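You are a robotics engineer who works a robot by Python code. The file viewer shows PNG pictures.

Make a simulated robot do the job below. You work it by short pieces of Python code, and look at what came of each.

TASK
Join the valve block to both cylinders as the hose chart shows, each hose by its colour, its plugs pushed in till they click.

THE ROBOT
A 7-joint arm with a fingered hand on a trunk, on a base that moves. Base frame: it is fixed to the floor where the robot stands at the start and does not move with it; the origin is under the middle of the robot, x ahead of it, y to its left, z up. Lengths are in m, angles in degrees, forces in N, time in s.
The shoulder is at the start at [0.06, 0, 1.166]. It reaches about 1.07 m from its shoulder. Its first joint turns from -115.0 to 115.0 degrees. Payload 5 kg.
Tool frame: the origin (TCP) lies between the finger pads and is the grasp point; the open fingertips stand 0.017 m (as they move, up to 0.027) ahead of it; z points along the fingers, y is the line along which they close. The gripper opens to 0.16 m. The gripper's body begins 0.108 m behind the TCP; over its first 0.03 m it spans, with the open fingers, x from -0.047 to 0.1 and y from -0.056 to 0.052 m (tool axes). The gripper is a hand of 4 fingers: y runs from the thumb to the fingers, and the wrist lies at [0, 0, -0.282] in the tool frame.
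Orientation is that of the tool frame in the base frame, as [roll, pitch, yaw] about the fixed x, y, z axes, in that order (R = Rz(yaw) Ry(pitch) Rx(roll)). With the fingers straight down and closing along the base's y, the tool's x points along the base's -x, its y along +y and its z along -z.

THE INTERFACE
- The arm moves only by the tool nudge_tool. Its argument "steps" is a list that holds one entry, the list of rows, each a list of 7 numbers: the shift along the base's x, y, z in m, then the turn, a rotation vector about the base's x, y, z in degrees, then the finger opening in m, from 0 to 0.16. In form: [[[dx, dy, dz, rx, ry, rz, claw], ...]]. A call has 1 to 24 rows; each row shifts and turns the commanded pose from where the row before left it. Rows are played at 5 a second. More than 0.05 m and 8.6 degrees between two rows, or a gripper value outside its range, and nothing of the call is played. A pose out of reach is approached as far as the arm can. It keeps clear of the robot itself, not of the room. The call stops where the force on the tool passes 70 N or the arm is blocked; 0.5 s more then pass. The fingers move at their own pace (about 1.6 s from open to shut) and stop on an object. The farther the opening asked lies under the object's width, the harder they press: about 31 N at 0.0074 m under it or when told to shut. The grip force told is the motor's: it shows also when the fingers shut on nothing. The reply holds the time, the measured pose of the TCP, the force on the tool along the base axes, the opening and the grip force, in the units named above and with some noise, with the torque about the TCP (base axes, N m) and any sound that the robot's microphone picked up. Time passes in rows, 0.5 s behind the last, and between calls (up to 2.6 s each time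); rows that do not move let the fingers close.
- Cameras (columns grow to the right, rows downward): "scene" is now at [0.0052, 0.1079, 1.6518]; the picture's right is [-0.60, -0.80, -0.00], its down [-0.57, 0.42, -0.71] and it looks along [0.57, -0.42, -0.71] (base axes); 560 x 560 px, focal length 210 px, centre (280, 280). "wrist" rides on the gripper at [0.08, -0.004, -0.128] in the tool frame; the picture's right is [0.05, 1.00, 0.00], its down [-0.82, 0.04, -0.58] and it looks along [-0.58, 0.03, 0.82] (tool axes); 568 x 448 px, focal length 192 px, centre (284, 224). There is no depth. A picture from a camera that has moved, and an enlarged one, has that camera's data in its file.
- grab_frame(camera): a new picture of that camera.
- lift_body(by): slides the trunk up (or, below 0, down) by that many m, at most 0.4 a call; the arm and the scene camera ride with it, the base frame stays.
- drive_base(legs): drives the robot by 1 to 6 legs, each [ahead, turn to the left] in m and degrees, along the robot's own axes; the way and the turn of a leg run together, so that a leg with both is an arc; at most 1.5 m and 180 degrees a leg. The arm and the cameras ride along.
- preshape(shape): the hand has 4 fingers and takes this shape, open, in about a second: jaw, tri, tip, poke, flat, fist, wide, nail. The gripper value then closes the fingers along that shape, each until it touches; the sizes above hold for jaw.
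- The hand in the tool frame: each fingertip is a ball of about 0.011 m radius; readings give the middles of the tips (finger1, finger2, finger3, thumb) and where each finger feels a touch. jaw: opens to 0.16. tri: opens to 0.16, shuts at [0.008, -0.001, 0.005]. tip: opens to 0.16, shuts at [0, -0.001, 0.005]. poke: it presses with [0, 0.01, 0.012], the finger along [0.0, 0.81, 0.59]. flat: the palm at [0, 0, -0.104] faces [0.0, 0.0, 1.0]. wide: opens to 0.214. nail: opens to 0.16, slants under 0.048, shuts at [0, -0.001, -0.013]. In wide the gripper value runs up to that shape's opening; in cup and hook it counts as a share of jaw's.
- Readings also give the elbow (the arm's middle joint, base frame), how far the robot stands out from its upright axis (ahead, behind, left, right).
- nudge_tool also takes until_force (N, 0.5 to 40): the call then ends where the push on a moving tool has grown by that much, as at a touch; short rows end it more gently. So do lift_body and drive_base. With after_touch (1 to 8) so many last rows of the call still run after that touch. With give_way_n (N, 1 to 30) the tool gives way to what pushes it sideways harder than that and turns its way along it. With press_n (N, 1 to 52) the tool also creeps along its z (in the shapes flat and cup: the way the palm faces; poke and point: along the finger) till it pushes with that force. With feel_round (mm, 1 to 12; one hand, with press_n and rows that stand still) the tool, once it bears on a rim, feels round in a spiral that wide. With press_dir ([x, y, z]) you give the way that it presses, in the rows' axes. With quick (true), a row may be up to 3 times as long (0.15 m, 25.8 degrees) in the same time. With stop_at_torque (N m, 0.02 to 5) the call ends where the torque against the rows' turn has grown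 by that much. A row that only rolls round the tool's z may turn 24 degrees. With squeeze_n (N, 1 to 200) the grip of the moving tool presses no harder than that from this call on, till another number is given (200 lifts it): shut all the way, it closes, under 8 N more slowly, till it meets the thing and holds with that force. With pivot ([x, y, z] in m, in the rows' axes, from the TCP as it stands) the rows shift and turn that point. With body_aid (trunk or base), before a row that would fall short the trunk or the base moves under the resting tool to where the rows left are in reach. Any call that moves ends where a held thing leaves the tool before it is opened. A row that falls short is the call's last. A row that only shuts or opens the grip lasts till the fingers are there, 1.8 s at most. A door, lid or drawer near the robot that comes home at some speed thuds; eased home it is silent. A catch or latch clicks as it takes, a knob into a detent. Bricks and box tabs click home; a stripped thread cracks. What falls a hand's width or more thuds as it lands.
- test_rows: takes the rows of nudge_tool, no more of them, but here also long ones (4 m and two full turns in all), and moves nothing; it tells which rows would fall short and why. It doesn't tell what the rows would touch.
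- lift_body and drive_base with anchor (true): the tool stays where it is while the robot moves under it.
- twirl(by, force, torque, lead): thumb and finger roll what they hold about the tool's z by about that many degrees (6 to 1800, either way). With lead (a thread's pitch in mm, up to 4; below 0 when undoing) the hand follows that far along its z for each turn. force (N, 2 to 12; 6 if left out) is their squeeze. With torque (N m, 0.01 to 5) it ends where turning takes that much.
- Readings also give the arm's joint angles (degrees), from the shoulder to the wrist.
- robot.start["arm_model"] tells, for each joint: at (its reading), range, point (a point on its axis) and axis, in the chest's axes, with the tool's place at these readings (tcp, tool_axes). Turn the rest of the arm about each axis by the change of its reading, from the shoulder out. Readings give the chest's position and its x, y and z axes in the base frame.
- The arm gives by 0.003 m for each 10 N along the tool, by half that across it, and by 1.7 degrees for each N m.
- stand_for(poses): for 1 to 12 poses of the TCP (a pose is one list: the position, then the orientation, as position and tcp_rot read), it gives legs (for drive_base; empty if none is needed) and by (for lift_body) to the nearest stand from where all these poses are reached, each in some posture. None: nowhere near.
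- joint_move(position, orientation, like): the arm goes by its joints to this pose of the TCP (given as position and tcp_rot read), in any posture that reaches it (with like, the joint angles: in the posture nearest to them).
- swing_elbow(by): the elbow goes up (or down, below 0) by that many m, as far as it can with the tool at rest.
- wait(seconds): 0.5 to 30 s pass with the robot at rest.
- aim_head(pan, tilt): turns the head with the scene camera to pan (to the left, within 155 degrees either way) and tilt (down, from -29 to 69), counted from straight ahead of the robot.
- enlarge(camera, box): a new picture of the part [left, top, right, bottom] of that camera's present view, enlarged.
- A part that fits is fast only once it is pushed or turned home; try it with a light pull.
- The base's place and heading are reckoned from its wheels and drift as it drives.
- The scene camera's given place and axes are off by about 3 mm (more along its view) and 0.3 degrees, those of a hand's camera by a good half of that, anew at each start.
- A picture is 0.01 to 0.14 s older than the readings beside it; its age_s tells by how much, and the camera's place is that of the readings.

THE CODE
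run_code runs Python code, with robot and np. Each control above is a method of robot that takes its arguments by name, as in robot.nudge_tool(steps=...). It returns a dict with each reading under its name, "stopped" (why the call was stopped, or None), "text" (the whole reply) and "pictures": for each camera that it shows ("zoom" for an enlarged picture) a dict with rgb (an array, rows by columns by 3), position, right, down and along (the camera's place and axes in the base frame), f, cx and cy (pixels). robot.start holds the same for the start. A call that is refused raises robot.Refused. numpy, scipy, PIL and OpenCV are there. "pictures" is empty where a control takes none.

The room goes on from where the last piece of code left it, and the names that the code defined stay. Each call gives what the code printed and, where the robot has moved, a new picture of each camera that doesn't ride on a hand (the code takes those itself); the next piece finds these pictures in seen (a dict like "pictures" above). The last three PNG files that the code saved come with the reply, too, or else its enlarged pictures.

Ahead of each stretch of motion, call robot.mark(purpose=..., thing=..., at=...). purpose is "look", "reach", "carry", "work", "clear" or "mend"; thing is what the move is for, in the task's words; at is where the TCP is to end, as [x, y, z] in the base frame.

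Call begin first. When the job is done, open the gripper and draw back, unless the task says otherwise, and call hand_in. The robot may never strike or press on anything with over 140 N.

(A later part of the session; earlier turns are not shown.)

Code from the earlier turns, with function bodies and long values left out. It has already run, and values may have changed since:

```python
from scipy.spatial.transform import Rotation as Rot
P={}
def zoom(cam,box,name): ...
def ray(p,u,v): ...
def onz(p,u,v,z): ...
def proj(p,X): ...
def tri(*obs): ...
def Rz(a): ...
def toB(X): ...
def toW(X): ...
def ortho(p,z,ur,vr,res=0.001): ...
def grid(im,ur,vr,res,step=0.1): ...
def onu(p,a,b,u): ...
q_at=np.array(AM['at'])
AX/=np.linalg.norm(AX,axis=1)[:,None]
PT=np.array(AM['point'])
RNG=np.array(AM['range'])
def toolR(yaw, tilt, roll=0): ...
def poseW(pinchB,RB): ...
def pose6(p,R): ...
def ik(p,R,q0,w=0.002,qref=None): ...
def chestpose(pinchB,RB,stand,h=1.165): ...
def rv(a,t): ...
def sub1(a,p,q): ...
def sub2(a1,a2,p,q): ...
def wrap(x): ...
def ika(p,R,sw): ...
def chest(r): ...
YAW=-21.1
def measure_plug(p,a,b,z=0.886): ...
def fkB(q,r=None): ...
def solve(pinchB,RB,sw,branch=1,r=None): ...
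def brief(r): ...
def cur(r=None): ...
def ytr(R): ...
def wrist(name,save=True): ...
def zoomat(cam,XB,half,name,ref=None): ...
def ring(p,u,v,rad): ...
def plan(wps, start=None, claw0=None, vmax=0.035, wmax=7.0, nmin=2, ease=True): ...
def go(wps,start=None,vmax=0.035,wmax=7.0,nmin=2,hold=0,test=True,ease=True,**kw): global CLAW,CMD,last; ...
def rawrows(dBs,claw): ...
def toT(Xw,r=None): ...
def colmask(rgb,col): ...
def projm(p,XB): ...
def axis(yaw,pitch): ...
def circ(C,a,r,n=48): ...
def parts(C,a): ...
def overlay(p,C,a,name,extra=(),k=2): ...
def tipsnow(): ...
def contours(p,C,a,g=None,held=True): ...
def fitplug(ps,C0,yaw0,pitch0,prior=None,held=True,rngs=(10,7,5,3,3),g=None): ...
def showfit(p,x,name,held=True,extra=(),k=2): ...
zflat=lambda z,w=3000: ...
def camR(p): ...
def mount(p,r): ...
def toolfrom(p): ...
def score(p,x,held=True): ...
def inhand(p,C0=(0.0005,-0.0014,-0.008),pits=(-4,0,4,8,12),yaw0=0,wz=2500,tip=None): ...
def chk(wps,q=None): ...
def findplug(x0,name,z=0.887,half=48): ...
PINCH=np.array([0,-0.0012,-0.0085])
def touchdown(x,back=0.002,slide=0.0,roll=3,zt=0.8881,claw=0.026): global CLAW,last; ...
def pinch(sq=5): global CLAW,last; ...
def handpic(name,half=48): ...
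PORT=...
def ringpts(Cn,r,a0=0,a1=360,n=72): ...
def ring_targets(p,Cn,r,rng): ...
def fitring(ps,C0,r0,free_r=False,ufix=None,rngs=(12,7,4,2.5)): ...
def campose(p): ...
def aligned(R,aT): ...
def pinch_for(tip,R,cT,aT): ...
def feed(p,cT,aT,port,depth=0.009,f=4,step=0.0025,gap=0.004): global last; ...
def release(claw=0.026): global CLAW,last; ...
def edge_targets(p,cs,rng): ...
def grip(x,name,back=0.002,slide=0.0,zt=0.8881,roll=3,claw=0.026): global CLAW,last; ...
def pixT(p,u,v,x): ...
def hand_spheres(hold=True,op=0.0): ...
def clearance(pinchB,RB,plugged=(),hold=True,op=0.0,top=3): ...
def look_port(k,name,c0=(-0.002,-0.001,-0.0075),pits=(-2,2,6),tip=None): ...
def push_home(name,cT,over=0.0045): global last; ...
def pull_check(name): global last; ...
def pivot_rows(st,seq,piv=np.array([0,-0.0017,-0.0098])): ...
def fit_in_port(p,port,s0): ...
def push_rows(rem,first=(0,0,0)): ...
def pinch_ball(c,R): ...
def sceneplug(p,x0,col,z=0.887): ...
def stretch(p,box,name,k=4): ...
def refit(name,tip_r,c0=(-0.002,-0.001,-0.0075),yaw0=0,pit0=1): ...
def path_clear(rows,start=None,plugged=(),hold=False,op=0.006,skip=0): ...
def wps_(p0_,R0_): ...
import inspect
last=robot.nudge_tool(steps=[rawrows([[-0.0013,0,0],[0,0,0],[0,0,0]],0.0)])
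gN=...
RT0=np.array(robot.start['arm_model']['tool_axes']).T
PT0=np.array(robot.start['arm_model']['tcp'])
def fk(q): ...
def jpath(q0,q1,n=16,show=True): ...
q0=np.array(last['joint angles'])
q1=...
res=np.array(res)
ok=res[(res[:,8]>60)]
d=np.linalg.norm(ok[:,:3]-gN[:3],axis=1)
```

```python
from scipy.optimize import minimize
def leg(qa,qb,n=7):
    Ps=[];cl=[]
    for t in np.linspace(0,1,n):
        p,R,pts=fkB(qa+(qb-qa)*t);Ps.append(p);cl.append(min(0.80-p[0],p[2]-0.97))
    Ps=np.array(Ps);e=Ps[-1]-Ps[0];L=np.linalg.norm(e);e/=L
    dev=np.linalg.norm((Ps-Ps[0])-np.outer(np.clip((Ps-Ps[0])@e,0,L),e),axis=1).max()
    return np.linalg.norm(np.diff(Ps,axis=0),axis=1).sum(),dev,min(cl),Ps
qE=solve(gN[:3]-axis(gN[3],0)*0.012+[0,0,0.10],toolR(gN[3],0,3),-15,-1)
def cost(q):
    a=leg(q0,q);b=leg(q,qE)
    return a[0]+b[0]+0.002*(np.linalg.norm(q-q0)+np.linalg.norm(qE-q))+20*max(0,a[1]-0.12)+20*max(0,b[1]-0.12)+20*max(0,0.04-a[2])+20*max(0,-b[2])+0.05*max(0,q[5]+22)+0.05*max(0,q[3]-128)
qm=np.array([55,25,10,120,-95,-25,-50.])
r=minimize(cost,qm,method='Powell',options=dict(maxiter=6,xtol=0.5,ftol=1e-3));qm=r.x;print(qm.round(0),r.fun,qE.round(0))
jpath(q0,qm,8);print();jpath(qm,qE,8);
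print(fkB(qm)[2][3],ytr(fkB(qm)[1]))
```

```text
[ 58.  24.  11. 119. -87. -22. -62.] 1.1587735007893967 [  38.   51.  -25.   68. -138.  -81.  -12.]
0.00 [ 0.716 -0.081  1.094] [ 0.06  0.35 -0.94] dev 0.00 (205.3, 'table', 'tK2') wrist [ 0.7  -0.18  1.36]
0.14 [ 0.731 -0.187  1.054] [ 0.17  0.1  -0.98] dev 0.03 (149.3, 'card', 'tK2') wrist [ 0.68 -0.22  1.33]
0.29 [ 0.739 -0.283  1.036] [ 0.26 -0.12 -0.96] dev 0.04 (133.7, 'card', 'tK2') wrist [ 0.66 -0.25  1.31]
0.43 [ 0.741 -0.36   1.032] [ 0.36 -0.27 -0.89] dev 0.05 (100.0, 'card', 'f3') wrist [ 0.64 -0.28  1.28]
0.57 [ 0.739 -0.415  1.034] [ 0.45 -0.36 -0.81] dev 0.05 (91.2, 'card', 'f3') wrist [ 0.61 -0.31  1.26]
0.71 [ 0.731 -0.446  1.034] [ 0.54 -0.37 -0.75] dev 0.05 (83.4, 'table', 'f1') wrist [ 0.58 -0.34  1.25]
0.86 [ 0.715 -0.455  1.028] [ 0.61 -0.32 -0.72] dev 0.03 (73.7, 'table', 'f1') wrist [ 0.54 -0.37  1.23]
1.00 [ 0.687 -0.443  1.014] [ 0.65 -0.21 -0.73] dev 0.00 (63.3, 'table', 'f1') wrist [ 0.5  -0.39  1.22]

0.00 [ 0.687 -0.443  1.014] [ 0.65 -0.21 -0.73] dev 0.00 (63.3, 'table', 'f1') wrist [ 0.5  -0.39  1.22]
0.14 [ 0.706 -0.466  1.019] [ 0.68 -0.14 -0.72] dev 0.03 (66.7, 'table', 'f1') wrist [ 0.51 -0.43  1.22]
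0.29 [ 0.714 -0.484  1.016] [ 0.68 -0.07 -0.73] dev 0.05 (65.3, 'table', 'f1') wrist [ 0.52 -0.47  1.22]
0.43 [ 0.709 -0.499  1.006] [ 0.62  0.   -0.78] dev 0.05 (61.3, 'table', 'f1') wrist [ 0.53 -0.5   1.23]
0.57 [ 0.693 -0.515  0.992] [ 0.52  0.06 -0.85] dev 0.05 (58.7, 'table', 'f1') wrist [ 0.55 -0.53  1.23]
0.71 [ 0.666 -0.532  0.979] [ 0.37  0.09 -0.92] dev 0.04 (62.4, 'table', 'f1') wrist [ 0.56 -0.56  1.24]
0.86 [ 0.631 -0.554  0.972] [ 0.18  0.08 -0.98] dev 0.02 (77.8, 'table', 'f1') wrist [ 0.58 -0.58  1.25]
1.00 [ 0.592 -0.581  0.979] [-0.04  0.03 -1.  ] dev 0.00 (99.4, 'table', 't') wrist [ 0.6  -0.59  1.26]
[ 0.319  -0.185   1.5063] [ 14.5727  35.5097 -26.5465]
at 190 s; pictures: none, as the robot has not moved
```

```python
pm,Rm,_=fkB(qm);pm=pm+[-0.02,0,0.045];c,Rc=chest(last)
Rm=toolR(16,33,-20)
pmW=toW(pm);RmW=Rz(YAW)@Rm
qm2,e1,e2=ik(Rc@(pmW-c),Rc@RmW,qm);print(qm2.round(0),e1,e2)
pe=gN[:3]-axis(gN[3],0)*0.012+[0,0,0.115];Re=toolR(gN[3],0,3)
qE=solve(pe,Re,-15,-1);print(qE.round(0))
a=jpath(q0,qm2,9,False);b=jpath(qm2,qE,9,False);print(a[:,0].max(),a[:,1].min(),b[:,0].max(),b[:,1].min(),b[:,2].min())
assert a[:,1].min()>60 and b[:,1].min()>60 and a[:,0].max()<0.15 and qm2[5]<-10
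robot.mark(purpose='reach',thing='green hose plug',at=[float(x) for x in poseW(gN[:3],Re)[0]])
P6=pose6(pmW,RmW)
last=robot.joint_move(position=P6[:3],orientation=P6[3:],like=[float(x) for x in qm2]);brief(last)
q1=np.array(last['joint angles'])
assert np.abs(q1-qm2).max()<25
P6=pose6(*poseW(pe,Re))
last=robot.joint_move(position=P6[:3],orientation=P6[3:],like=[float(x) for x in qE]);brief(last)
w=wrist('gN_w')
```

```text
[  50.   19.   -0.  114. -113.  -35.  -25.] 6.975292672809207e-06 0.0028930637391659827
[  38.   50.  -25.   67. -137.  -83.  -11.]
0.10912989953309868 78.9 0.026701103348234796 102.2 0.9936187306122863
{'stopped': None, 'clock': 194.6, 'finger_gap': 0.026, 'finger_force': 0.0, 'joint angles': [51.8, 18.8, 1.7, 114.1, -115.1, -34.5, -23.9]}
 pinchB [ 0.6618 -0.4436  1.0651] F_B [ 0.2 -0.   0. ] M_B [-0.03  0.02  0.02] ytr [ 16.   32.9 -19.8]
  ['fingertips: [[0.0305, 0.1216, -0.0127], [-0.0002, 0.0236, -0.011], [-0.0299, 0.1216, -0.0113], [0.0, -0.0264, -0.0143]]']
{'stopped': None, 'clock': 197.1, 'finger_gap': 0.026, 'finger_force': 0.1, 'joint angles': [37.9, 49.8, -25.4, 66.5, -137.1, -83.7, -10.2]}
 pinchB [ 0.5936 -0.5819  1.0012] F_B [0.6 0.1 0.8] M_B [ 0.03  0.   -0.01] ytr [57.4  0.1  3.2]
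  ['fingertips: [[0.0298, 0.1229, -0.0132], [-0.0002, 0.0236, -0.011], [-0.0295, 0.1162, -0.0077], [0.0, -0.0264, -0.0143]]']
at 197 s; pictures: scene, gN_w.png
```

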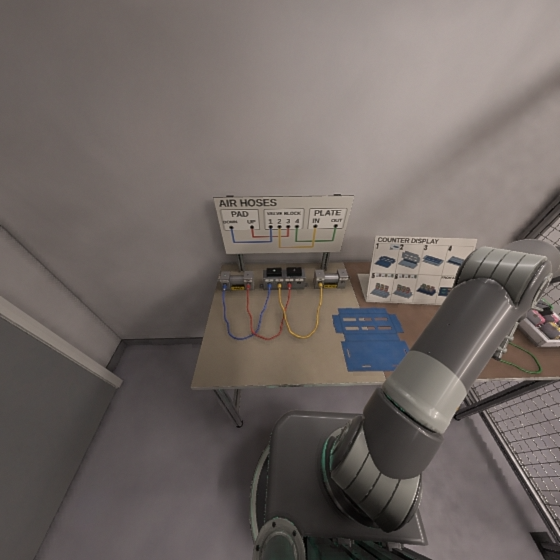

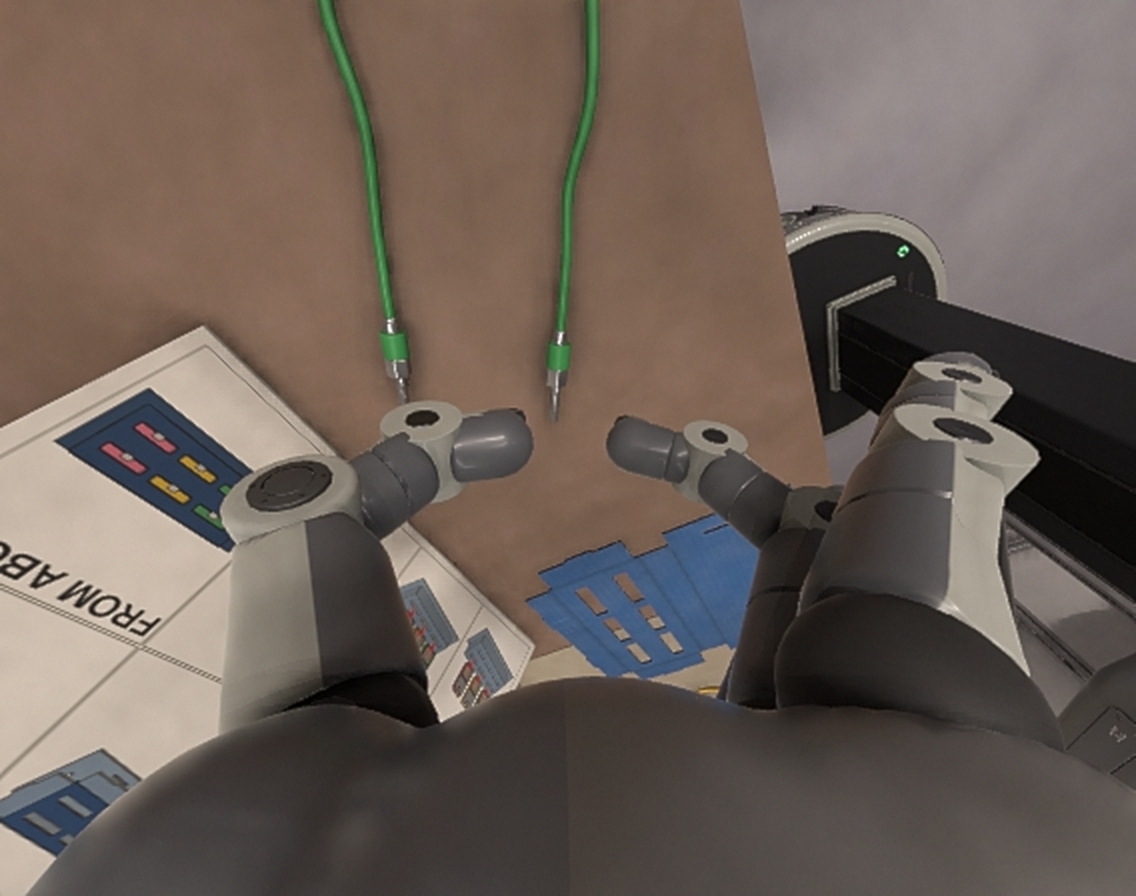

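```python
x=findplug(gN,'gN_hi',0.887,half=48)
pw=P['gN_w'] if 'gN_w' in P else None
print(x-gN)
```

```text
plug [ 0.5988 -0.5686  0.8869 55.2493  1.2493] score 0.93 res 0.26
[-0.0011  0.0033 -0.0001 -2.3641  1.2493]
at 197 s; pictures: gN_hi.png
```

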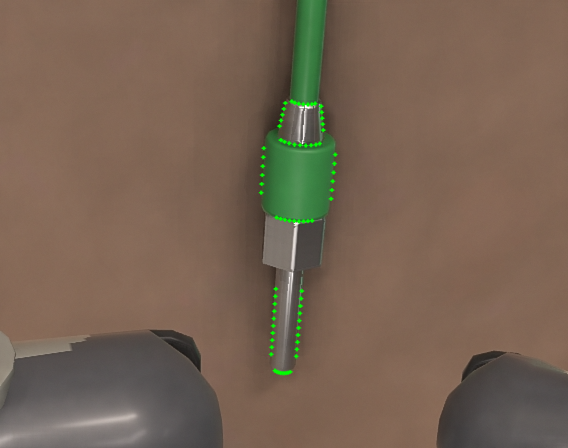

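```python
gN=x.copy();Rg=toolR(gN[3],0,3)
go([(gN[:3]-axis(gN[3],0)*0.006+[0,0,0.035],Rg,0.026)],vmax=0.025)
x=findplug(gN,'gN_lo',0.887,half=48);print(x-gN)
print(campose(P['gN_lo'])[0],cur()[0])
```

```text
5 rows
{'stopped': None, 'clock': 198.6, 'finger_gap': 0.026, 'finger_force': 0.0, 'joint angles': [36.3, 54.4, -26.1, 71.1, -136.9, -73.1, -14.2]}
 pinchB [ 0.5938 -0.5735  0.922 ] F_B [-0.1  0.2 -1.2] M_B [ 0.    0.   -0.01] ytr [55.6  0.1  2.8]
  ['fingertips: [[0.0298, 0.1229, -0.0132], [-0.0002, 0.0236, -0.011], [-0.0295, 0.1246, -0.0147], [0.0, -0.0264, -0.0143]]', "joints allow a turn about the tool's z of: [190.0, -170.0]"]
plug [ 0.599  -0.5697  0.8859 55.0405  0.2962] score 0.81 res 0.24
[ 0.0002 -0.0011 -0.001  -0.2088 -0.9532]
[ 0.5954 -0.5742  0.9206] [ 0.5938 -0.5735  0.922 ]
at 199 s; pictures: scene, gN_lo.png
```

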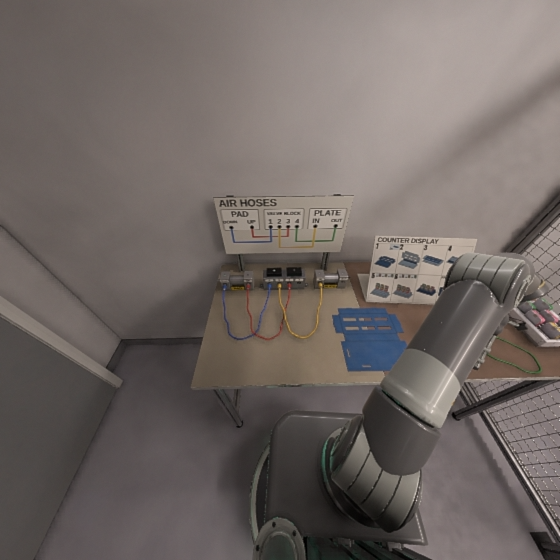

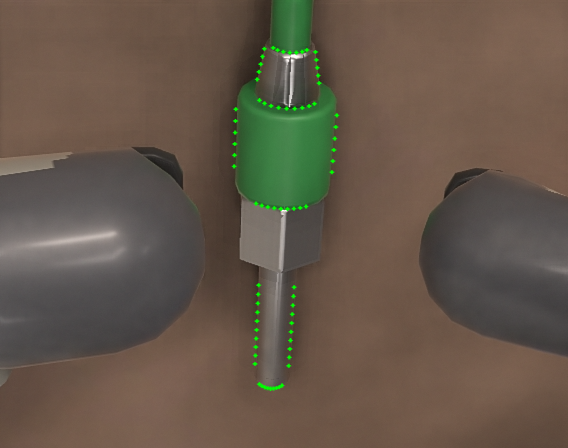

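```python
gN=x.copy();gN[2]=0.887
grip(gN,'gN_grip',back=0.003,zt=0.8881)
p=handpic('gN_held',58);xh,cT,aT=inhand(p,C0=(-0.003,-0.001,-0.0075),pits=(-2,2,6));showfit(p,xh,'gN_held',k=1);
```

```text
{'stopped': "stopped in row 11: the force on the tool changed by as much as was asked; the commanded pose now lies on the row's line, as far along as the tool got", 'clock': 201.8, 'finger_gap': 0.0259, 'finger_force': 0.0, 'joint angles': [36.6, 57.5, -25.2, 70.5, -137.6, -70.2, -13.9]}
 pinchB [ 0.5975 -0.5727  0.8885] F_B [0.3 0.4 0.6] M_B [-0.04 -0.04  0.01] ytr [54.8 -0.1  3.2]
  ['fingertips: [[0.0298, 0.1229, -0.0132], [-0.0002, 0.0236, -0.011], [-0.0295, 0.1246, -0.0147], [-0.0002, -0.0254, -0.0138]]', 'touch: [-, -, -, [-0.0004, -0.0258, -0.002]]', "joints allow a turn about the tool's z of: [190.0, -170.0]", "stopped in row 11: the force on the tool changed by as much as was asked; the commanded pose now lies on the row's line, as far along as the tool got"]
before pinch [-0.0042  0.0012 -0.0068] [55.1114  0.7329] 0.280383989373281
{'stopped': None, 'clock': 203.1, 'finger_gap': 0.0113, 'finger_force': 5.0, 'joint angles': [36.4, 57.3, -25.3, 71.1, -137.6, -69.9, -14.1]}
 pinchB [ 0.596  -0.571   0.8873] F_B [-0.9 -0.   0.1] M_B [ 0.02 -0.    0.  ] ytr [54.7 -0.2  3.2]
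  ['mean force: [-0.21, 0.07, 0.74]', 'fingertips: [[0.0293, 0.1146, -0.0073], [-0.0002, 0.0144, -0.013], [-0.0292, 0.1177, -0.0085], [0.0, -0.0198, -0.0155]]', 'touch: [-, [0.0, 0.0051, -0.0113], -, [0.001, -0.0083, -0.0115]]', "joints allow a turn about the tool's z of: [190.0, -170.0]"]
plug in tool [-0.0034 -0.0016 -0.008 ] pitch 0.3 yaw 0.3 res 0.26 score 0.84 
  bench [ 0.5999 -0.5694  0.8869 55.0769  0.0618] tip [ 0.6282 -0.529   0.887 ]
at 203 s; pictures: scene, gN_grip.png, gN_held.png
```

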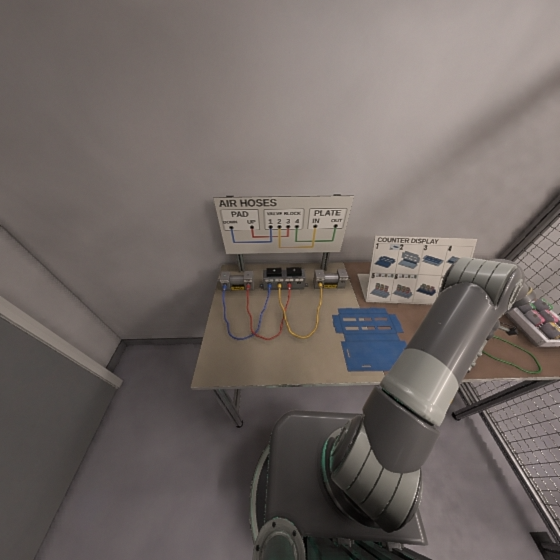

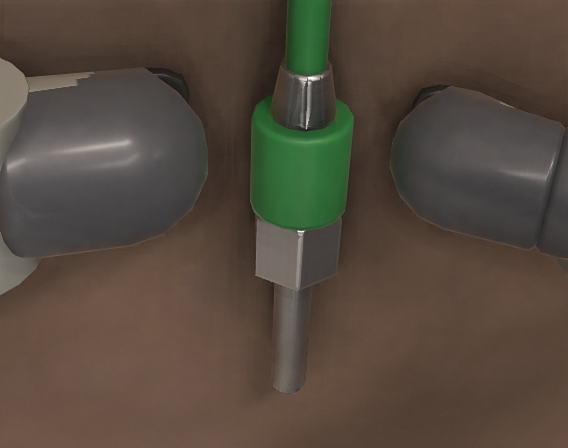

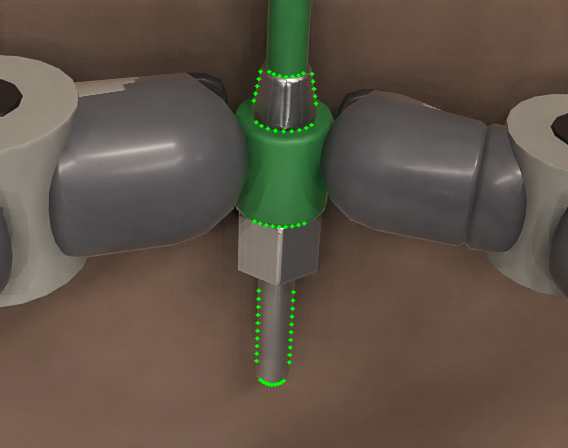

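```python
pc,Rc_=cur()
wpsU=[(pc+[0,0,0.012],Rc_,0),(pc+[0,0.004,0.06],toolR(54,4,4),0),([0.595,-0.53,1.17],toolR(50,20,6),0),([0.59,-0.44,1.37],toolR(45,35,8),0),([0.59,-0.29,1.425],toolR(38,38,10),0),([0.595,-0.15,1.42],toolR(30,36,12),0)]
rows=plan(wpsU,vmax=0.047,wmax=7);print(len(rows));print(robot.test_rows(steps=[rows[:24]])['text']);chk(wpsU)
wpsD=[([0.63,-0.05,1.33],toolR(20,28,16),0),([0.72,0.01,1.12],toolR(8,12,22),0),([0.80,0.032,0.96],toolR(1,0,25),0),([0.828,0.032,0.9285],toolR(0,-1,25),0)]
chk(wpsU+wpsD)
for ro in (20,24,28,32,36):
    print(ro,[clearance(np.array([u,0.0319,0.9275]),toolR(0,0,ro),('3','IN','2'),True,0,2) for u in (0.83,0.84,0.852,0.856)])
```

```text
20
every row is in reach
fingertips at the last pose, as now bent (base frame): [[0.46, -0.242, 1.426], [0.497, -0.341, 1.427], [0.508, -0.24, 1.462], [0.501, -0.375, 1.422]]
[  36.   56.  -25.   71. -138.  -71.  -14.] 0.0 elbow [ 0.47 -0.25  1.35] wrist [ 0.61 -0.58  1.17] head dist 0.5
[  39.   53.  -24.   68. -134.  -80.  -10.] 0.0 elbow [ 0.45 -0.26  1.37] wrist [ 0.6  -0.59  1.22] head dist 0.495
[  51.   43.  -12.   53. -114. -122.   19.] 0.0 elbow [ 0.38 -0.26  1.42] wrist [ 0.55 -0.62  1.43] head dist 0.469
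[  66.   34.   16.   44.  -87. -155.   66.] 0.0 elbow [ 0.32 -0.25  1.47] wrist [ 0.5  -0.57  1.59] head dist 0.434
[  65.    9.   14.   73.  -92. -136.   59.] 0.0 elbow [ 0.27 -0.1   1.54] wrist [ 0.48 -0.42  1.64] head dist 0.28
[  64.  -11.   19.   94.  -97. -122.   62.] 0.0 elbow [0.22 0.02 1.55] wrist [ 0.48 -0.27  1.64] head dist 0.161
[  36.   56.  -25.   71. -138.  -71.  -14.] 0.0 elbow [ 0.47 -0.25  1.35] wrist [ 0.61 -0.58  1.17] head dist 0.5
[  39.   53.  -24.   68. -134.  -80.  -10.] 0.0 elbow [ 0.45 -0.26  1.37] wrist [ 0.6  -0.59  1.22] head dist 0.495
[  51.   43.  -12.   53. -114. -122.   19.] 0.0 elbow [ 0.38 -0.26  1.42] wrist [ 0.55 -0.62  1.43] head dist 0.469
[  66.   34.   16.   44.  -87. -155.   66.] 0.0 elbow [ 0.32 -0.25  1.47] wrist [ 0.5  -0.57  1.59] head dist 0.434
[  65.    9.   14.   73.  -92. -136.   59.] 0.0 elbow [ 0.27 -0.1   1.54] wrist [ 0.48 -0.42  1.64] head dist 0.28
[  64.  -11.   19.   94.  -97. -122.   62.] 0.0 elbow [0.22 0.02 1.55] wrist [ 0.48 -0.27  1.64] head dist 0.161
[  62.  -18.   32.  108. -107. -101.   67.] 0.0 elbow [0.21 0.07 1.54] wrist [ 0.53 -0.16  1.56] head dist 0.131
[  36.   12.   34.  112. -141.  -64.   82.] 0.0 elbow [ 0.32 -0.07  1.54] wrist [ 0.68 -0.1   1.37] head dist 0.274
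[  20.   40.   24.   96. -152.  -59.   92.] 0.0 elbow [ 0.48 -0.12  1.44] wrist [ 0.8  -0.08  1.21] head dist 0.428
[  17.   46.   23.   89. -153.  -60.   93.] 0.0 elbow [ 0.51 -0.12  1.41] wrist [ 0.83 -0.08  1.18] head dist 0.454
20 [[(5.9, 'plug2', 'f3'), (11.4, 'plug3', 'f2K2')], [(4.5, 'plug2', 'f3'), (11.4, 'plug3', 'f2K2')], [(2.2, 'block', 'f3K2'), (4.5, 'plug2', 'f3')], [(-1.2, 'block', 'f3'), (4.5, 'plug2', 'f3')]]
24 [[(10.3, 'plugIN', 'tbase'), (12.2, 'plug2', 'f3')], [(9.2, 'plugIN', 'tK1'), (11.2, 'plug2', 'f3')], [(2.8, 'block', 'f3'), (5.9, 'plugIN', 'tK1')], [(-1.2, 'block', 'f3'), (5.9, 'plugIN', 'tK1')]]
28 [[(6.3, 'plugIN', 'tK1'), (16.8, 'plug3', 'f2K2')], [(5.1, 'plugIN', 'tK1'), (14.9, 'block', 'f3')], [(1.6, 'plugIN', 'tK1'), (3.0, 'block', 'f3')], [(-0.9, 'block', 'f3'), (1.6, 'plugIN', 'tK1')]]
32 [[(4.0, 'plugIN', 'tbase'), (19.6, 'plug3', 'f2K2')], [(3.0, 'plugIN', 'tK1'), (16.3, 'block', 'f3')], [(-0.7, 'plugIN', 'tK1'), (5.5, 'block', 'f3')], [(-0.7, 'plugIN', 'tK1'), (2.4, 'block', 'f3')]]
36 [[(2.9, 'plugIN', 'tbase'), (22.3, 'plug3', 'f2K2')], [(2.7, 'plugIN', 'tK1'), (18.9, 'block', 'f3')], [(-1.1, 'plugIN', 'tK1'), (9.5, 'block', 'f3')], [(-1.1, 'plugIN', 'tK1'), (7.1, 'block', 'f3')]]
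at 203 s; pictures: scene
```

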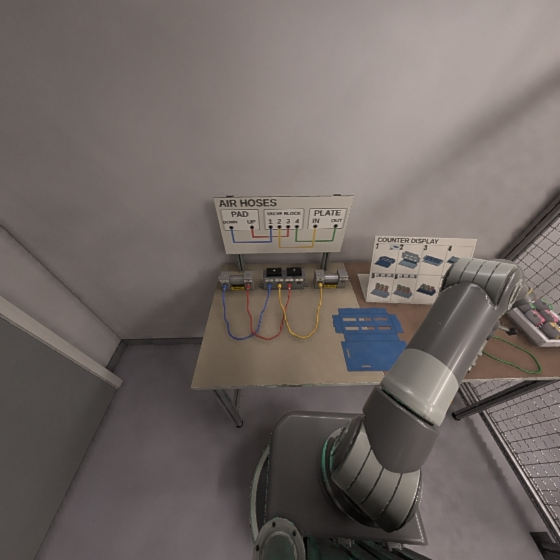

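```python
wpsU=[(pc+[0,0,0.012],Rc_,0),(pc+[0,0.004,0.06],toolR(54,4,3),0),([0.60,-0.535,1.16],toolR(44,20,2),0),([0.605,-0.46,1.37],toolR(28,40,0),0),([0.61,-0.35,1.445],toolR(18,46,3),0),([0.61,-0.235,1.45],toolR(14,46,8),0)]
chk(wpsU)
robot.mark(purpose='carry',thing='green hose plug to port 4',at=[float(x) for x in poseW(np.array([0.83,0.032,0.9285]),toolR(0,-1,25))[0]])
go(wpsU,vmax=0.042,squeeze_n=18)
s=robot.grab_frame(camera='scene')['pictures']['scene']
zoomat('scene',np.array([0.62,-0.36,0.887]),70,'gF_trail',s)
w=wrist('gtop')
```

```text
[  36.   56.  -25.   71. -138.  -71.  -14.] 0.0 elbow [ 0.47 -0.25  1.35] wrist [ 0.61 -0.58  1.17] head dist 0.5
[  39.   53.  -24.   70. -135.  -79.  -11.] 0.0 elbow [ 0.45 -0.26  1.37] wrist [ 0.6  -0.59  1.22] head dist 0.493
[  49.   39.  -15.   61. -117. -110.   13.] 0.0 elbow [ 0.38 -0.24  1.44] wrist [ 0.54 -0.61  1.42] head dist 0.455
[  57.   22.   -8.   63.  -95. -121.   39.] 0.0 elbow [ 0.31 -0.18  1.51] wrist [ 0.45 -0.54  1.58] head dist 0.37
[  53.    4.   -6.   80.  -98. -111.   49.] 0.0 elbow [ 0.26 -0.07  1.55] wrist [ 0.43 -0.42  1.63] head dist 0.248
[  51.  -11.    1.   94. -103. -103.   57.] 0.0 elbow [0.21 0.01 1.55] wrist [ 0.43 -0.31  1.64] head dist 0.167
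20 rows
{'stopped': None, 'clock': 207.6, 'finger_gap': 0.0071, 'finger_force': 18.7, 'joint angles': [47.8, -10.8, -2.1, 94.1, -103.9, -101.9, 57.0]}
 pinchB [ 0.6106 -0.2359  1.4509] F_B [ 0.4  0.1 -0.3] M_B [ 0.02 -0.03  0.02] ytr [13.9 45.8  7.7]
  ['fingertips: [[0.0307, 0.095, 0.0041], [-0.0002, 0.0128, -0.0114], [-0.0293, 0.0934, 0.0039], [-0.0001, -0.0182, -0.0139]]', 'touch: [-, [-0.0003, 0.005, -0.0089], -, [0.0001, -0.0097, -0.0103]]', "joints allow a turn about the tool's z of: [110.0, -230.0]"]
at 208 s; pictures: scene, gF_trail.png, gtop.png
```

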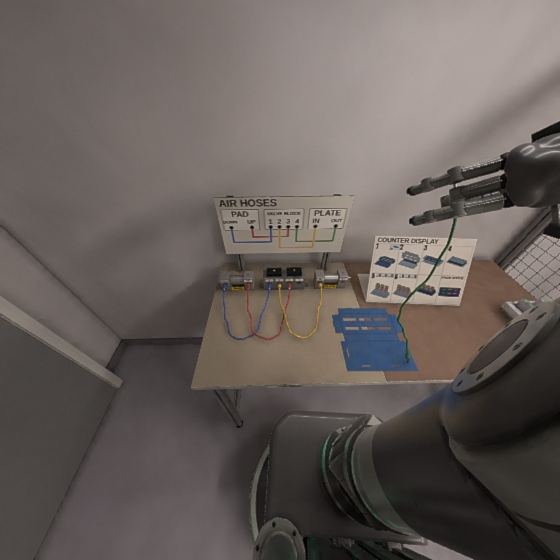

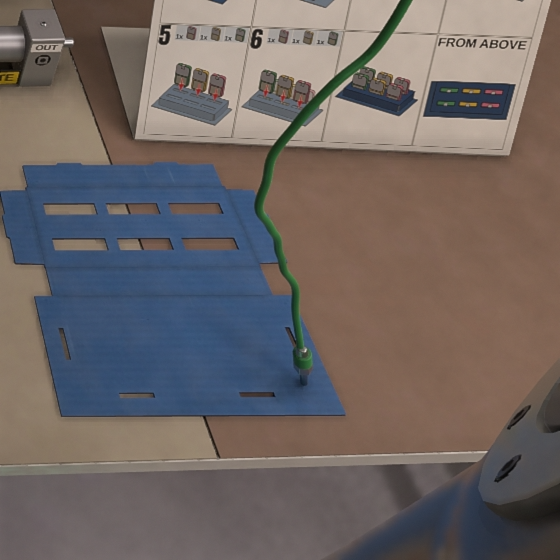

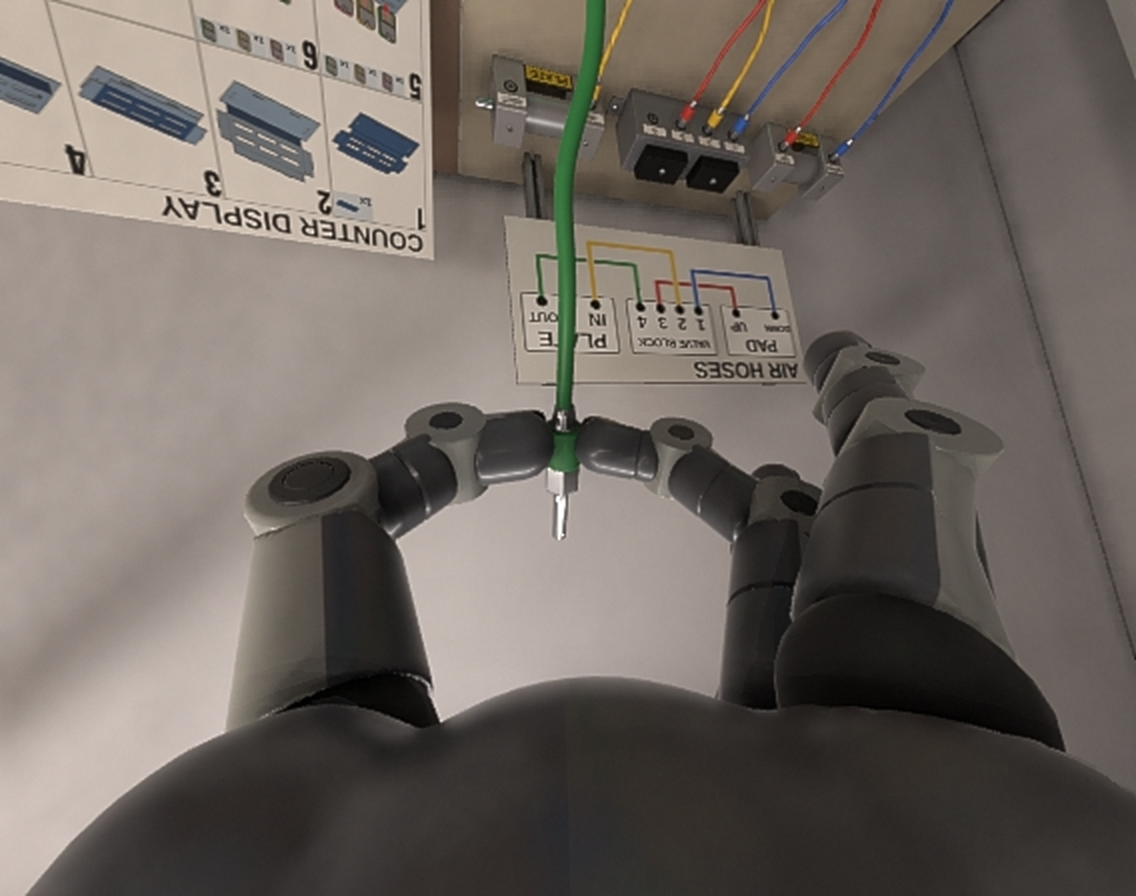

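```python
print(toB(onz(P['gF_trail'],303,386,0.882)))
Rp=aligned(toolR(0,-1,25),aT);print(ytr(Rp))
pre=pinch_for(PORT['4']-[0.012,0,0],Rp,cT,aT);print(pre)
wpsD=[([0.685,-0.19,1.465],toolR(12,46,10),0),([0.69,-0.09,1.38],toolR(12,40,13),0),([0.70,-0.005,1.23],toolR(10,27,17),0),([0.76,0.03,1.06],toolR(4,10,22),0),(pre+[-0.012,0,0.035],toolR(0,0,25),0),(pre,Rp,0)]
rows=plan(wpsD,vmax=0.036);print(len(rows),path_clear(rows,plugged=('2','3','IN','1'),hold=True,op=0));print(robot.test_rows(steps=[rows])['text'][:200])
```

```text
[ 0.5153 -0.3368  0.882 ]
[-0.358  -0.4218 25.0016]
[0.8303 0.0321 0.9282]
22 [((9.8, 'plugIN', 'tbase'), 21), ((13.3, 'plugIN', 'tK1'), 21), ((17.7, 'plugIN', 'tK1'), 20)]
every row is in reach
fingertips at the last pose, as now bent (base frame): [[0.792, -0.172, 0.958], [0.79, -0.259, 0.937], [0.848, -0.194, 0.957], [0.78, -0.285, 0.926]]
at 208 s; pictures: scene
```

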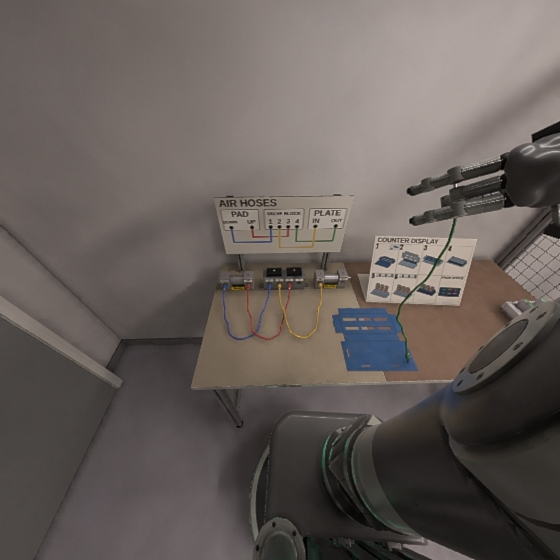

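```python
go(wpsD,vmax=0.036,hold=1,squeeze_n=18)
s=robot.grab_frame(camera='scene')['pictures']['scene']
zoomat('scene',np.array([0.66,-0.18,0.887]),70,'gF_landed',s)
p,x,cT,aT,g,g2=look_port('4','g4',c0=(-0.003,-0.0012,-0.0075))
```

```text
23 rows
{'stopped': None, 'clock': 213.3, 'finger_gap': 0.0057, 'finger_force': 11.9, 'joint angles': [10.3, 44.7, 12.3, 89.4, -142.7, -59.9, 86.5]}
 pinchB [0.8301 0.0316 0.9286] F_B [ 0.6  0.2 -0.3] M_B [-0.02  0.02 -0.01] ytr [-0.3 -0.1 25.1]
  ['fingertips: [[0.0301, 0.101, 0.001], [-0.0002, 0.0128, -0.0114], [-0.0305, 0.1019, 0.0005], [-0.0001, -0.0182, -0.0139]]', 'touch: [-, [-0.0004, 0.0045, -0.0077], -, [0.0003, -0.0089, -0.0079]]', "joints allow a turn about the tool's z of: [90.0, -270.0]"]
plug in tool [-0.0038 -0.0017 -0.0063] pitch 4.6 yaw 0.2 res 0.25 score 0.77 
  bench [ 0.834   0.0312  0.9256 -2.0627  4.1334] tip [0.8832 0.0294 0.9291]
ring u fixed [0.895  0.0328 0.9274] r 0.00949 res 0.24 | r fixed [0.8948 0.0327 0.9276]
at 213 s; pictures: scene, gF_landed.png, g4r.png, g4.png
```

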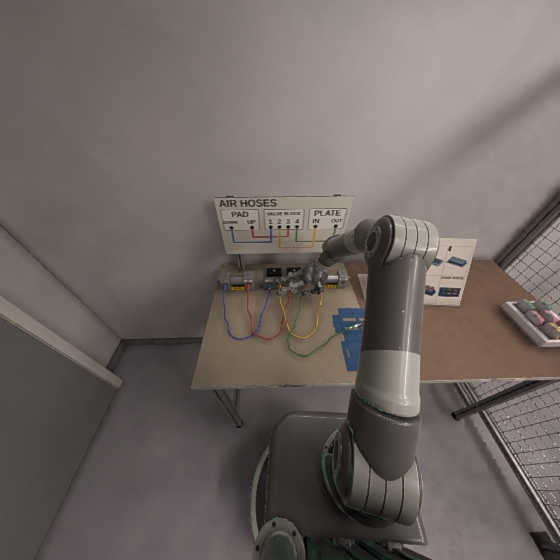

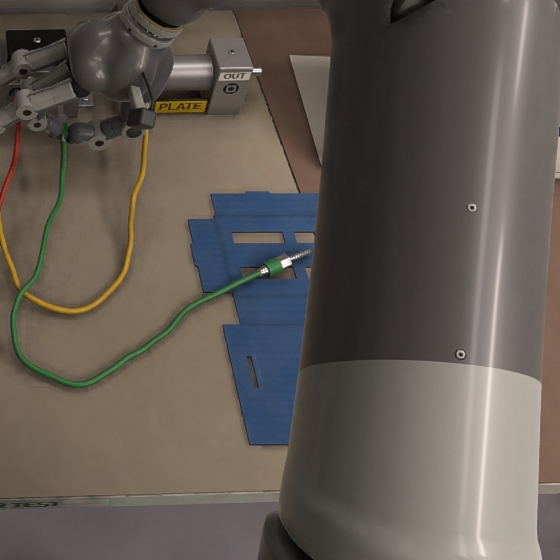

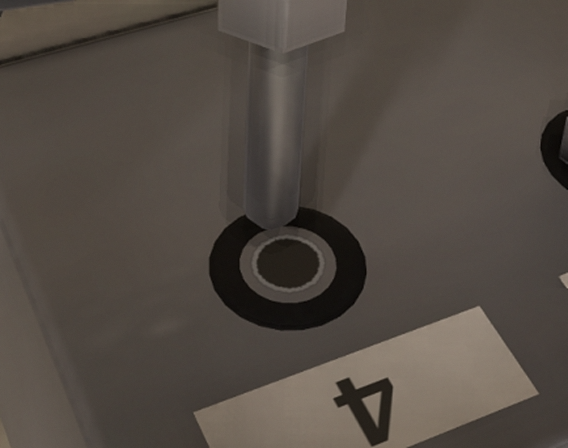

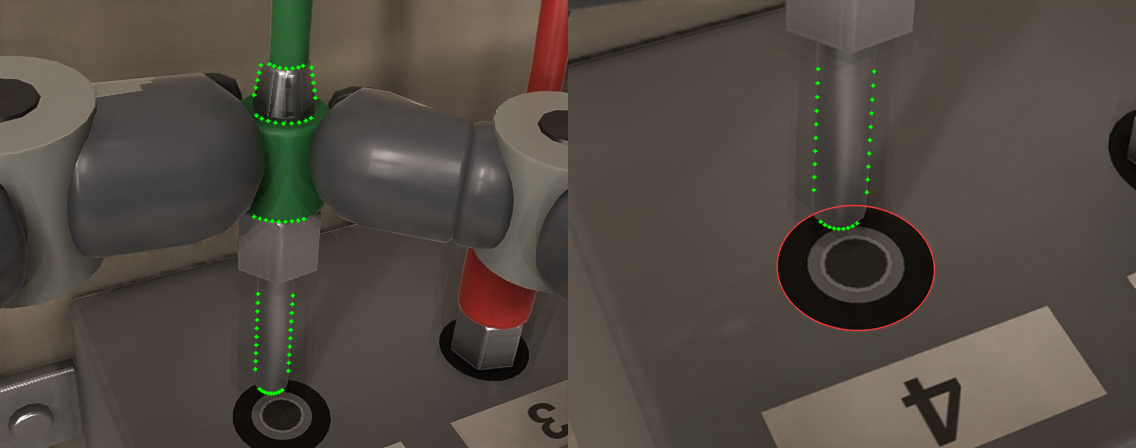

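```python
x2,cT2,aT2=refit('g4',(271,230),c0=(-0.0035,-0.0015,-0.0072),pit0=3)
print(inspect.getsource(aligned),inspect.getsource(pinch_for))
st=campose(p)
for c_,a_ in ((cT,aT),(cT2,aT2)):
    R=aligned(st[1],a_);e=pinch_for(g[:3]+[0.009,0,0],R,c_,a_);print(ytr(R),e,clearance(e,R,('2','3','IN'),True,0,4))
```

```text
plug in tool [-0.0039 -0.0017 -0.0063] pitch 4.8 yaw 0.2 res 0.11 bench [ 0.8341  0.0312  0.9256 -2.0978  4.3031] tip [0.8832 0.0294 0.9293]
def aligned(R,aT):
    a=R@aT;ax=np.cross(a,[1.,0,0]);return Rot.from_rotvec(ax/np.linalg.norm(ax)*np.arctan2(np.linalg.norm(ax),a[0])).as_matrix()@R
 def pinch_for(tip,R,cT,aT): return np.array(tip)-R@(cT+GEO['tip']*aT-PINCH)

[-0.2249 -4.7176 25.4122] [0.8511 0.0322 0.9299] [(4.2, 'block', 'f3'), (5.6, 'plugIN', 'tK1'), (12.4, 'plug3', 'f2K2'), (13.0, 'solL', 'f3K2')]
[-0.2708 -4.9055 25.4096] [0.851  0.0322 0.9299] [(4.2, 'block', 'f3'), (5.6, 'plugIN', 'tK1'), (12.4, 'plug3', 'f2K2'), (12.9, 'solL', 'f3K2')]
at 213 s; pictures: g4.png
```

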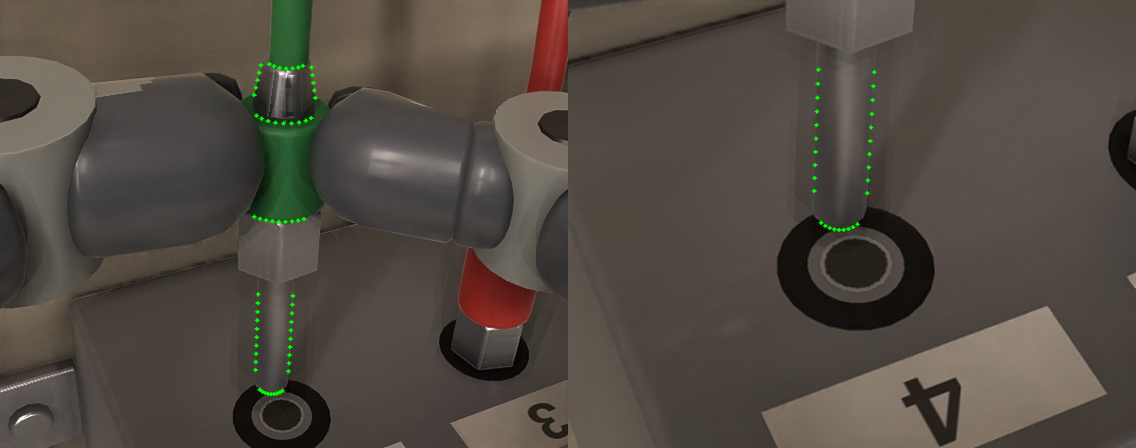

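```python
port4=g[:3].copy()
robot.mark(purpose='work',thing='green hose plug into port 4',at=[float(x) for x in poseW(np.array([0.875,0.032,0.929]),toolR(0,28,27))[0]])
feed(p,cT2,aT2,port4,depth=0.010,f=5.5)
p=handpic('g4_fed',58);st=campose(p);print(st[0],ytr(st[1]))
```

```text
{'stopped': None, 'clock': 215.6, 'finger_gap': 0.0057, 'finger_force': 15.3, 'joint angles': [8.1, 50.1, 11.4, 78.5, -141.9, -71.5, 93.8]}
 pinchB [0.8505 0.035  0.9309] F_B [-2.4  0.2  0.8] M_B [ 0.   -0.01 -0.04] ytr [-0.1 -5.1 25.2]
  ['fingertips: [[0.0301, 0.101, 0.001], [-0.0002, 0.0128, -0.0114], [-0.0305, 0.1019, 0.0005], [-0.0001, -0.0182, -0.0139]]', 'touch: [-, [-0.0002, 0.005, -0.0077], -, [0.0002, -0.0099, -0.0083]]', "joints allow a turn about the tool's z of: [90.0, -280.0]"]
[0.8521 0.0337 0.9308] [-0.1935 -4.984  25.4334]
at 216 s; pictures: scene, g4_fed.png
```

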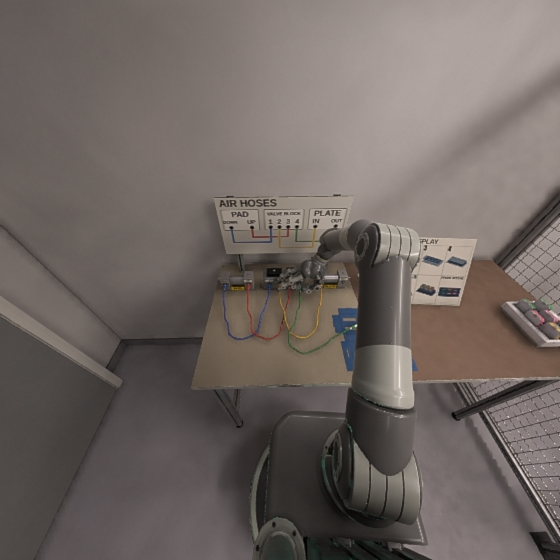

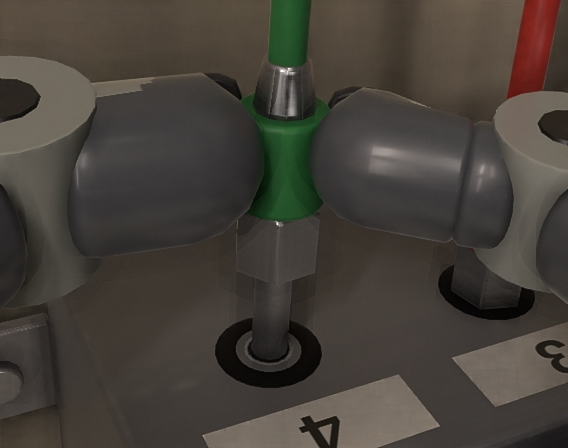

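```python
pl=('1','2','3','IN')
for ti in (25,30,35,40,45,50):
    for ro in (20,24,28,32,36,40):
        R=toolR(0,ti,ro);out=[]
        for u,hold,op in ((0.862,True,0),(0.860,False,0.004),(0.876,False,0),(0.876,True,0),(0.874,False,0.004)):
            pn=pinch_ball([u,0.0332,0.9275],R);out.append(clearance(pn,R,pl,hold,op,1)[0])
        if min(o[0] for o in out)>-6: print(ti,ro,out)
```

```text
25 40 [(3.7, 'solL', 'f3'), (6.5, 'plugIN', 'tK1'), (2.8, 'plugIN', 'tK1'), (-0.7, 'solL', 'f3'), (2.3, 'plugIN', 'tK1')]
30 36 [(1.5, 'solL', 'f3'), (4.9, 'plugIN', 'tK1'), (3.3, 'plugIN', 'tK1'), (-4.4, 'solL', 'f3'), (2.8, 'plugIN', 'tK1')]
30 40 [(5.8, 'solL', 'f3'), (7.2, 'plugIN', 'tK1'), (4.7, 'plugIN', 'tK1'), (2.1, 'solL', 'f3'), (5.1, 'plugIN', 'tK1')]
35 36 [(3.3, 'solL', 'f3'), (5.8, 'plugIN', 'tK1'), (5.7, 'plugIN', 'tK1'), (-1.6, 'solL', 'f3'), (4.6, 'plugIN', 'tK1')]
35 40 [(8.2, 'solL', 'f3'), (8.4, 'plugIN', 'tK1'), (5.8, 'block', 'tK2'), (5.0, 'solL', 'f3'), (7.6, 'plugIN', 'tK1')]
40 32 [(1.8, 'solL', 'f3'), (6.0, 'plugIN', 'tK1'), (4.7, 'plug3', 'f2K2'), (-5.2, 'solL', 'f3'), (5.3, 'plugIN', 'tK1')]
40 36 [(5.6, 'solL', 'f3'), (7.1, 'plugIN', 'tK1'), (6.5, 'block', 'f2K2'), (1.2, 'solL', 'f3'), (7.1, 'plugIN', 'tK1')]
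40 40 [(10.2, 'table', 'tK2'), (7.6, 'table', 'tK2'), (6.5, 'block', 'tK2'), (6.5, 'block', 'tK2'), (7.6, 'table', 'tK2')]
45 32 [(3.7, 'solL', 'f3'), (7.4, 'plugIN', 'tK1'), (4.5, 'plug3', 'f2K2'), (-2.5, 'solL', 'f3'), (5.0, 'plug3', 'f2K2')]
45 36 [(8.2, 'solL', 'f3'), (8.9, 'plugIN', 'tK1'), (6.7, 'block', 'f2K2'), (4.1, 'solL', 'f3'), (7.9, 'plug3', 'f2K2')]
45 40 [(8.1, 'table', 'tK1'), (6.5, 'table', 'tK1'), (6.7, 'block', 'f2K2'), (6.7, 'block', 'f2K2'), (6.5, 'table', 'tK1')]
50 28 [(3.1, 'solL', 'f3'), (4.9, 'plug3', 'f2K2'), (1.4, 'plug3', 'f2K2'), (-5.9, 'solL', 'f3'), (1.9, 'plug3', 'f2K2')]
50 32 [(6.2, 'solL', 'f3'), (7.7, 'plug3', 'f2K2'), (4.3, 'plug3', 'f2K2'), (0.2, 'solL', 'f3'), (4.8, 'plug3', 'f2K2')]
50 36 [(9.1, 'plug3', 'f2K2'), (8.5, 'table', 'tK2'), (7.0, 'block', 'f2K2'), (6.8, 'solL', 'f3'), (7.7, 'plug3', 'f2K2')]
50 40 [(5.8, 'table', 'tK1'), (4.3, 'table', 'tK1'), (5.8, 'table', 'tK1'), (5.8, 'table', 'tK1'), (4.3, 'table', 'tK1')]
at 216 s; pictures: none, as the robot has not moved
```

```python
seq=[(-3,25.6,0),(2,26,0.0003),(8,27,0.0008),(14,29,0.0015),(20,31.5,0.0028),(26,34,0.0045),(31,36.5,0.0065),(35,38.8,0.0085),(37,40,0.0098)]
piv=np.array([0,-0.0017,-0.0082])
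rows=pivot_rows(st,seq,piv);print(np.abs(np.array(rows)[:,3:6]).max(),np.linalg.norm(np.array(rows)[:,3:6],axis=1).max())
pc,R=st;c=pc+R@(piv-PINCH);print(c)
for ti,ro,du in seq:
    Rn=toolR(0,ti,ro);pn=c+[du,0,0]-Rn@(piv-PINCH);print(ti,ro,pn,clearance(pn,Rn,pl,True,0,3))
print(robot.test_rows(steps=[rows])['text'][:120])
chk([(c+[du,0,0]-toolR(0,ti,ro)@(piv-PINCH),toolR(0,ti,ro),0) for ti,ro,du in seq])
```

```text
5.735063015990594 6.4995605388404165
[0.8521 0.0334 0.9303]
-3 25.6 [0.8521 0.0337 0.9308] [(3.4, 'block', 'f3'), (7.3, 'plugIN', 'tK1'), (12.6, 'plug3', 'f2K2')]
2 26 [0.8524 0.0337 0.9308] [(2.5, 'block', 'f3'), (7.4, 'plugIN', 'tK1'), (12.9, 'solL', 'f3K2')]
8 27 [0.8528 0.0337 0.9308] [(3.3, 'block', 'f3'), (7.6, 'plugIN', 'tK1'), (11.7, 'solL', 'f3')]
14 29 [0.8535 0.0337 0.9308] [(6.8, 'block', 'f3'), (7.2, 'plugIN', 'tK1'), (10.4, 'solL', 'f3')]
20 31.5 [0.8548 0.0337 0.9308] [(6.4, 'plugIN', 'tK1'), (8.9, 'solL', 'f3'), (12.0, 'block', 'f3')]
26 34 [0.8564 0.0337 0.9308] [(5.4, 'plugIN', 'tK1'), (8.7, 'solL', 'f3'), (17.3, 'solR', 'f3')]
31 36.5 [0.8584 0.0336 0.9308] [(4.4, 'plugIN', 'tK1'), (10.6, 'solL', 'f3'), (15.6, 'solR', 'f3')]
35 38.8 [0.8604 0.0336 0.9308] [(5.3, 'plugIN', 'tK1'), (13.9, 'solL', 'f3'), (15.3, 'solR', 'f3')]
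37 40 [0.8617 0.0336 0.9308] [(6.0, 'plugIN', 'tK1'), (15.5, 'solR', 'f3'), (15.8, 'solL', 'f3')]
every row is in reach
fingertips at the last pose, as now bent (base frame): [[0.834, -0.182, 0.976], [0.818, -0.27, 0.9
[   9.   49.   12.   81. -142.  -68.   92.] 0.0 elbow [ 0.53 -0.08  1.39] wrist [ 0.87 -0.08  1.18] head dist 0.458
[  10.   46.   12.   86. -142.  -60.   86.] 0.0 elbow [ 0.52 -0.09  1.41] wrist [ 0.84 -0.08  1.18] head dist 0.448
[  12.   43.   14.   93. -140.  -50.   78.] 0.0 elbow [ 0.51 -0.1   1.42] wrist [ 0.81 -0.09  1.17] head dist 0.439
[  17.   42.   18.   99. -137.  -40.   69.] 0.0 elbow [ 0.5  -0.11  1.43] wrist [ 0.79 -0.09  1.16] head dist 0.437
[  24.   42.   25.  104. -132.  -31.   58.] 0.0 elbow [ 0.48 -0.14  1.43] wrist [ 0.76 -0.1   1.15] head dist 0.443
[  33.   45.   35.  108. -128.  -20.   45.] 0.0 elbow [ 0.47 -0.18  1.42] wrist [ 0.74 -0.1   1.14] head dist 0.46
[  43.   51.   47.  112. -129.  -10.   35.] 0.0 elbow [ 0.46 -0.24  1.39] wrist [ 0.72 -0.1   1.12] head dist 0.485
[  51.   59.   56.  114. -134.   -1.   30.] 0.0 elbow [ 0.45 -0.28  1.35] wrist [ 0.7  -0.11  1.11] head dist 0.504
[  54.   63.   60.  115. -137.    4.   28.] 0.0 elbow [ 0.44 -0.3   1.32] wrist [ 0.7  -0.11  1.1 ] head dist 0.511
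at 216 s; pictures: scene
```

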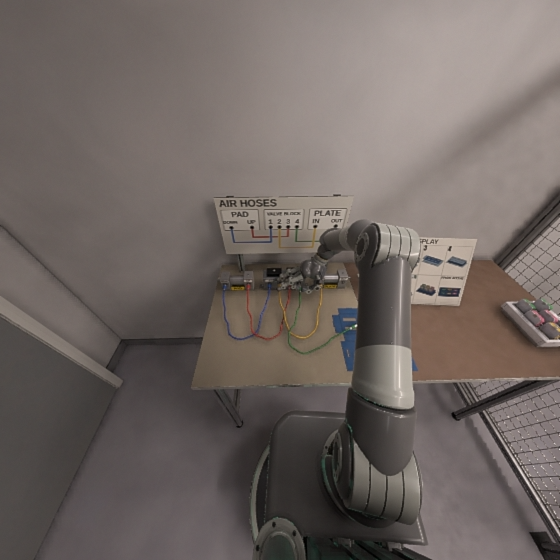

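```python
last=robot.nudge_tool(steps=[rows+rawrows([[0,0,0]],0.0)],squeeze_n=3,until_force=8);brief(last)
p=handpic('g4_piv',58);st=campose(p);print(st[0],ytr(st[1]))
```

```text
{'stopped': None, 'clock': 217.8, 'finger_gap': 0.0065, 'finger_force': 2.6, 'joint angles': [54.5, 63.7, 61.2, 115.2, -125.3, 5.2, 14.8]}
 pinchB [0.8606 0.0327 0.9323] F_B [-3.8 -3.1  1. ] M_B [0.02 0.02 0.01] ytr [-0.6 36.7 39.5]
  ['fingertips: [[0.0293, 0.1092, -0.0032], [-0.0002, 0.0128, -0.0114], [-0.0304, 0.1092, -0.0031], [-0.0001, -0.0182, -0.0139]]', 'touch: [-, [0.0019, 0.0054, -0.0046], -, [0.0012, -0.0091, -0.005]]', "joints allow a turn about the tool's z of: [210.0, -230.0]"]
[0.8619 0.0326 0.9317] [-0.3619 36.7808 39.611 ]
at 218 s; pictures: scene, g4_piv.png
```

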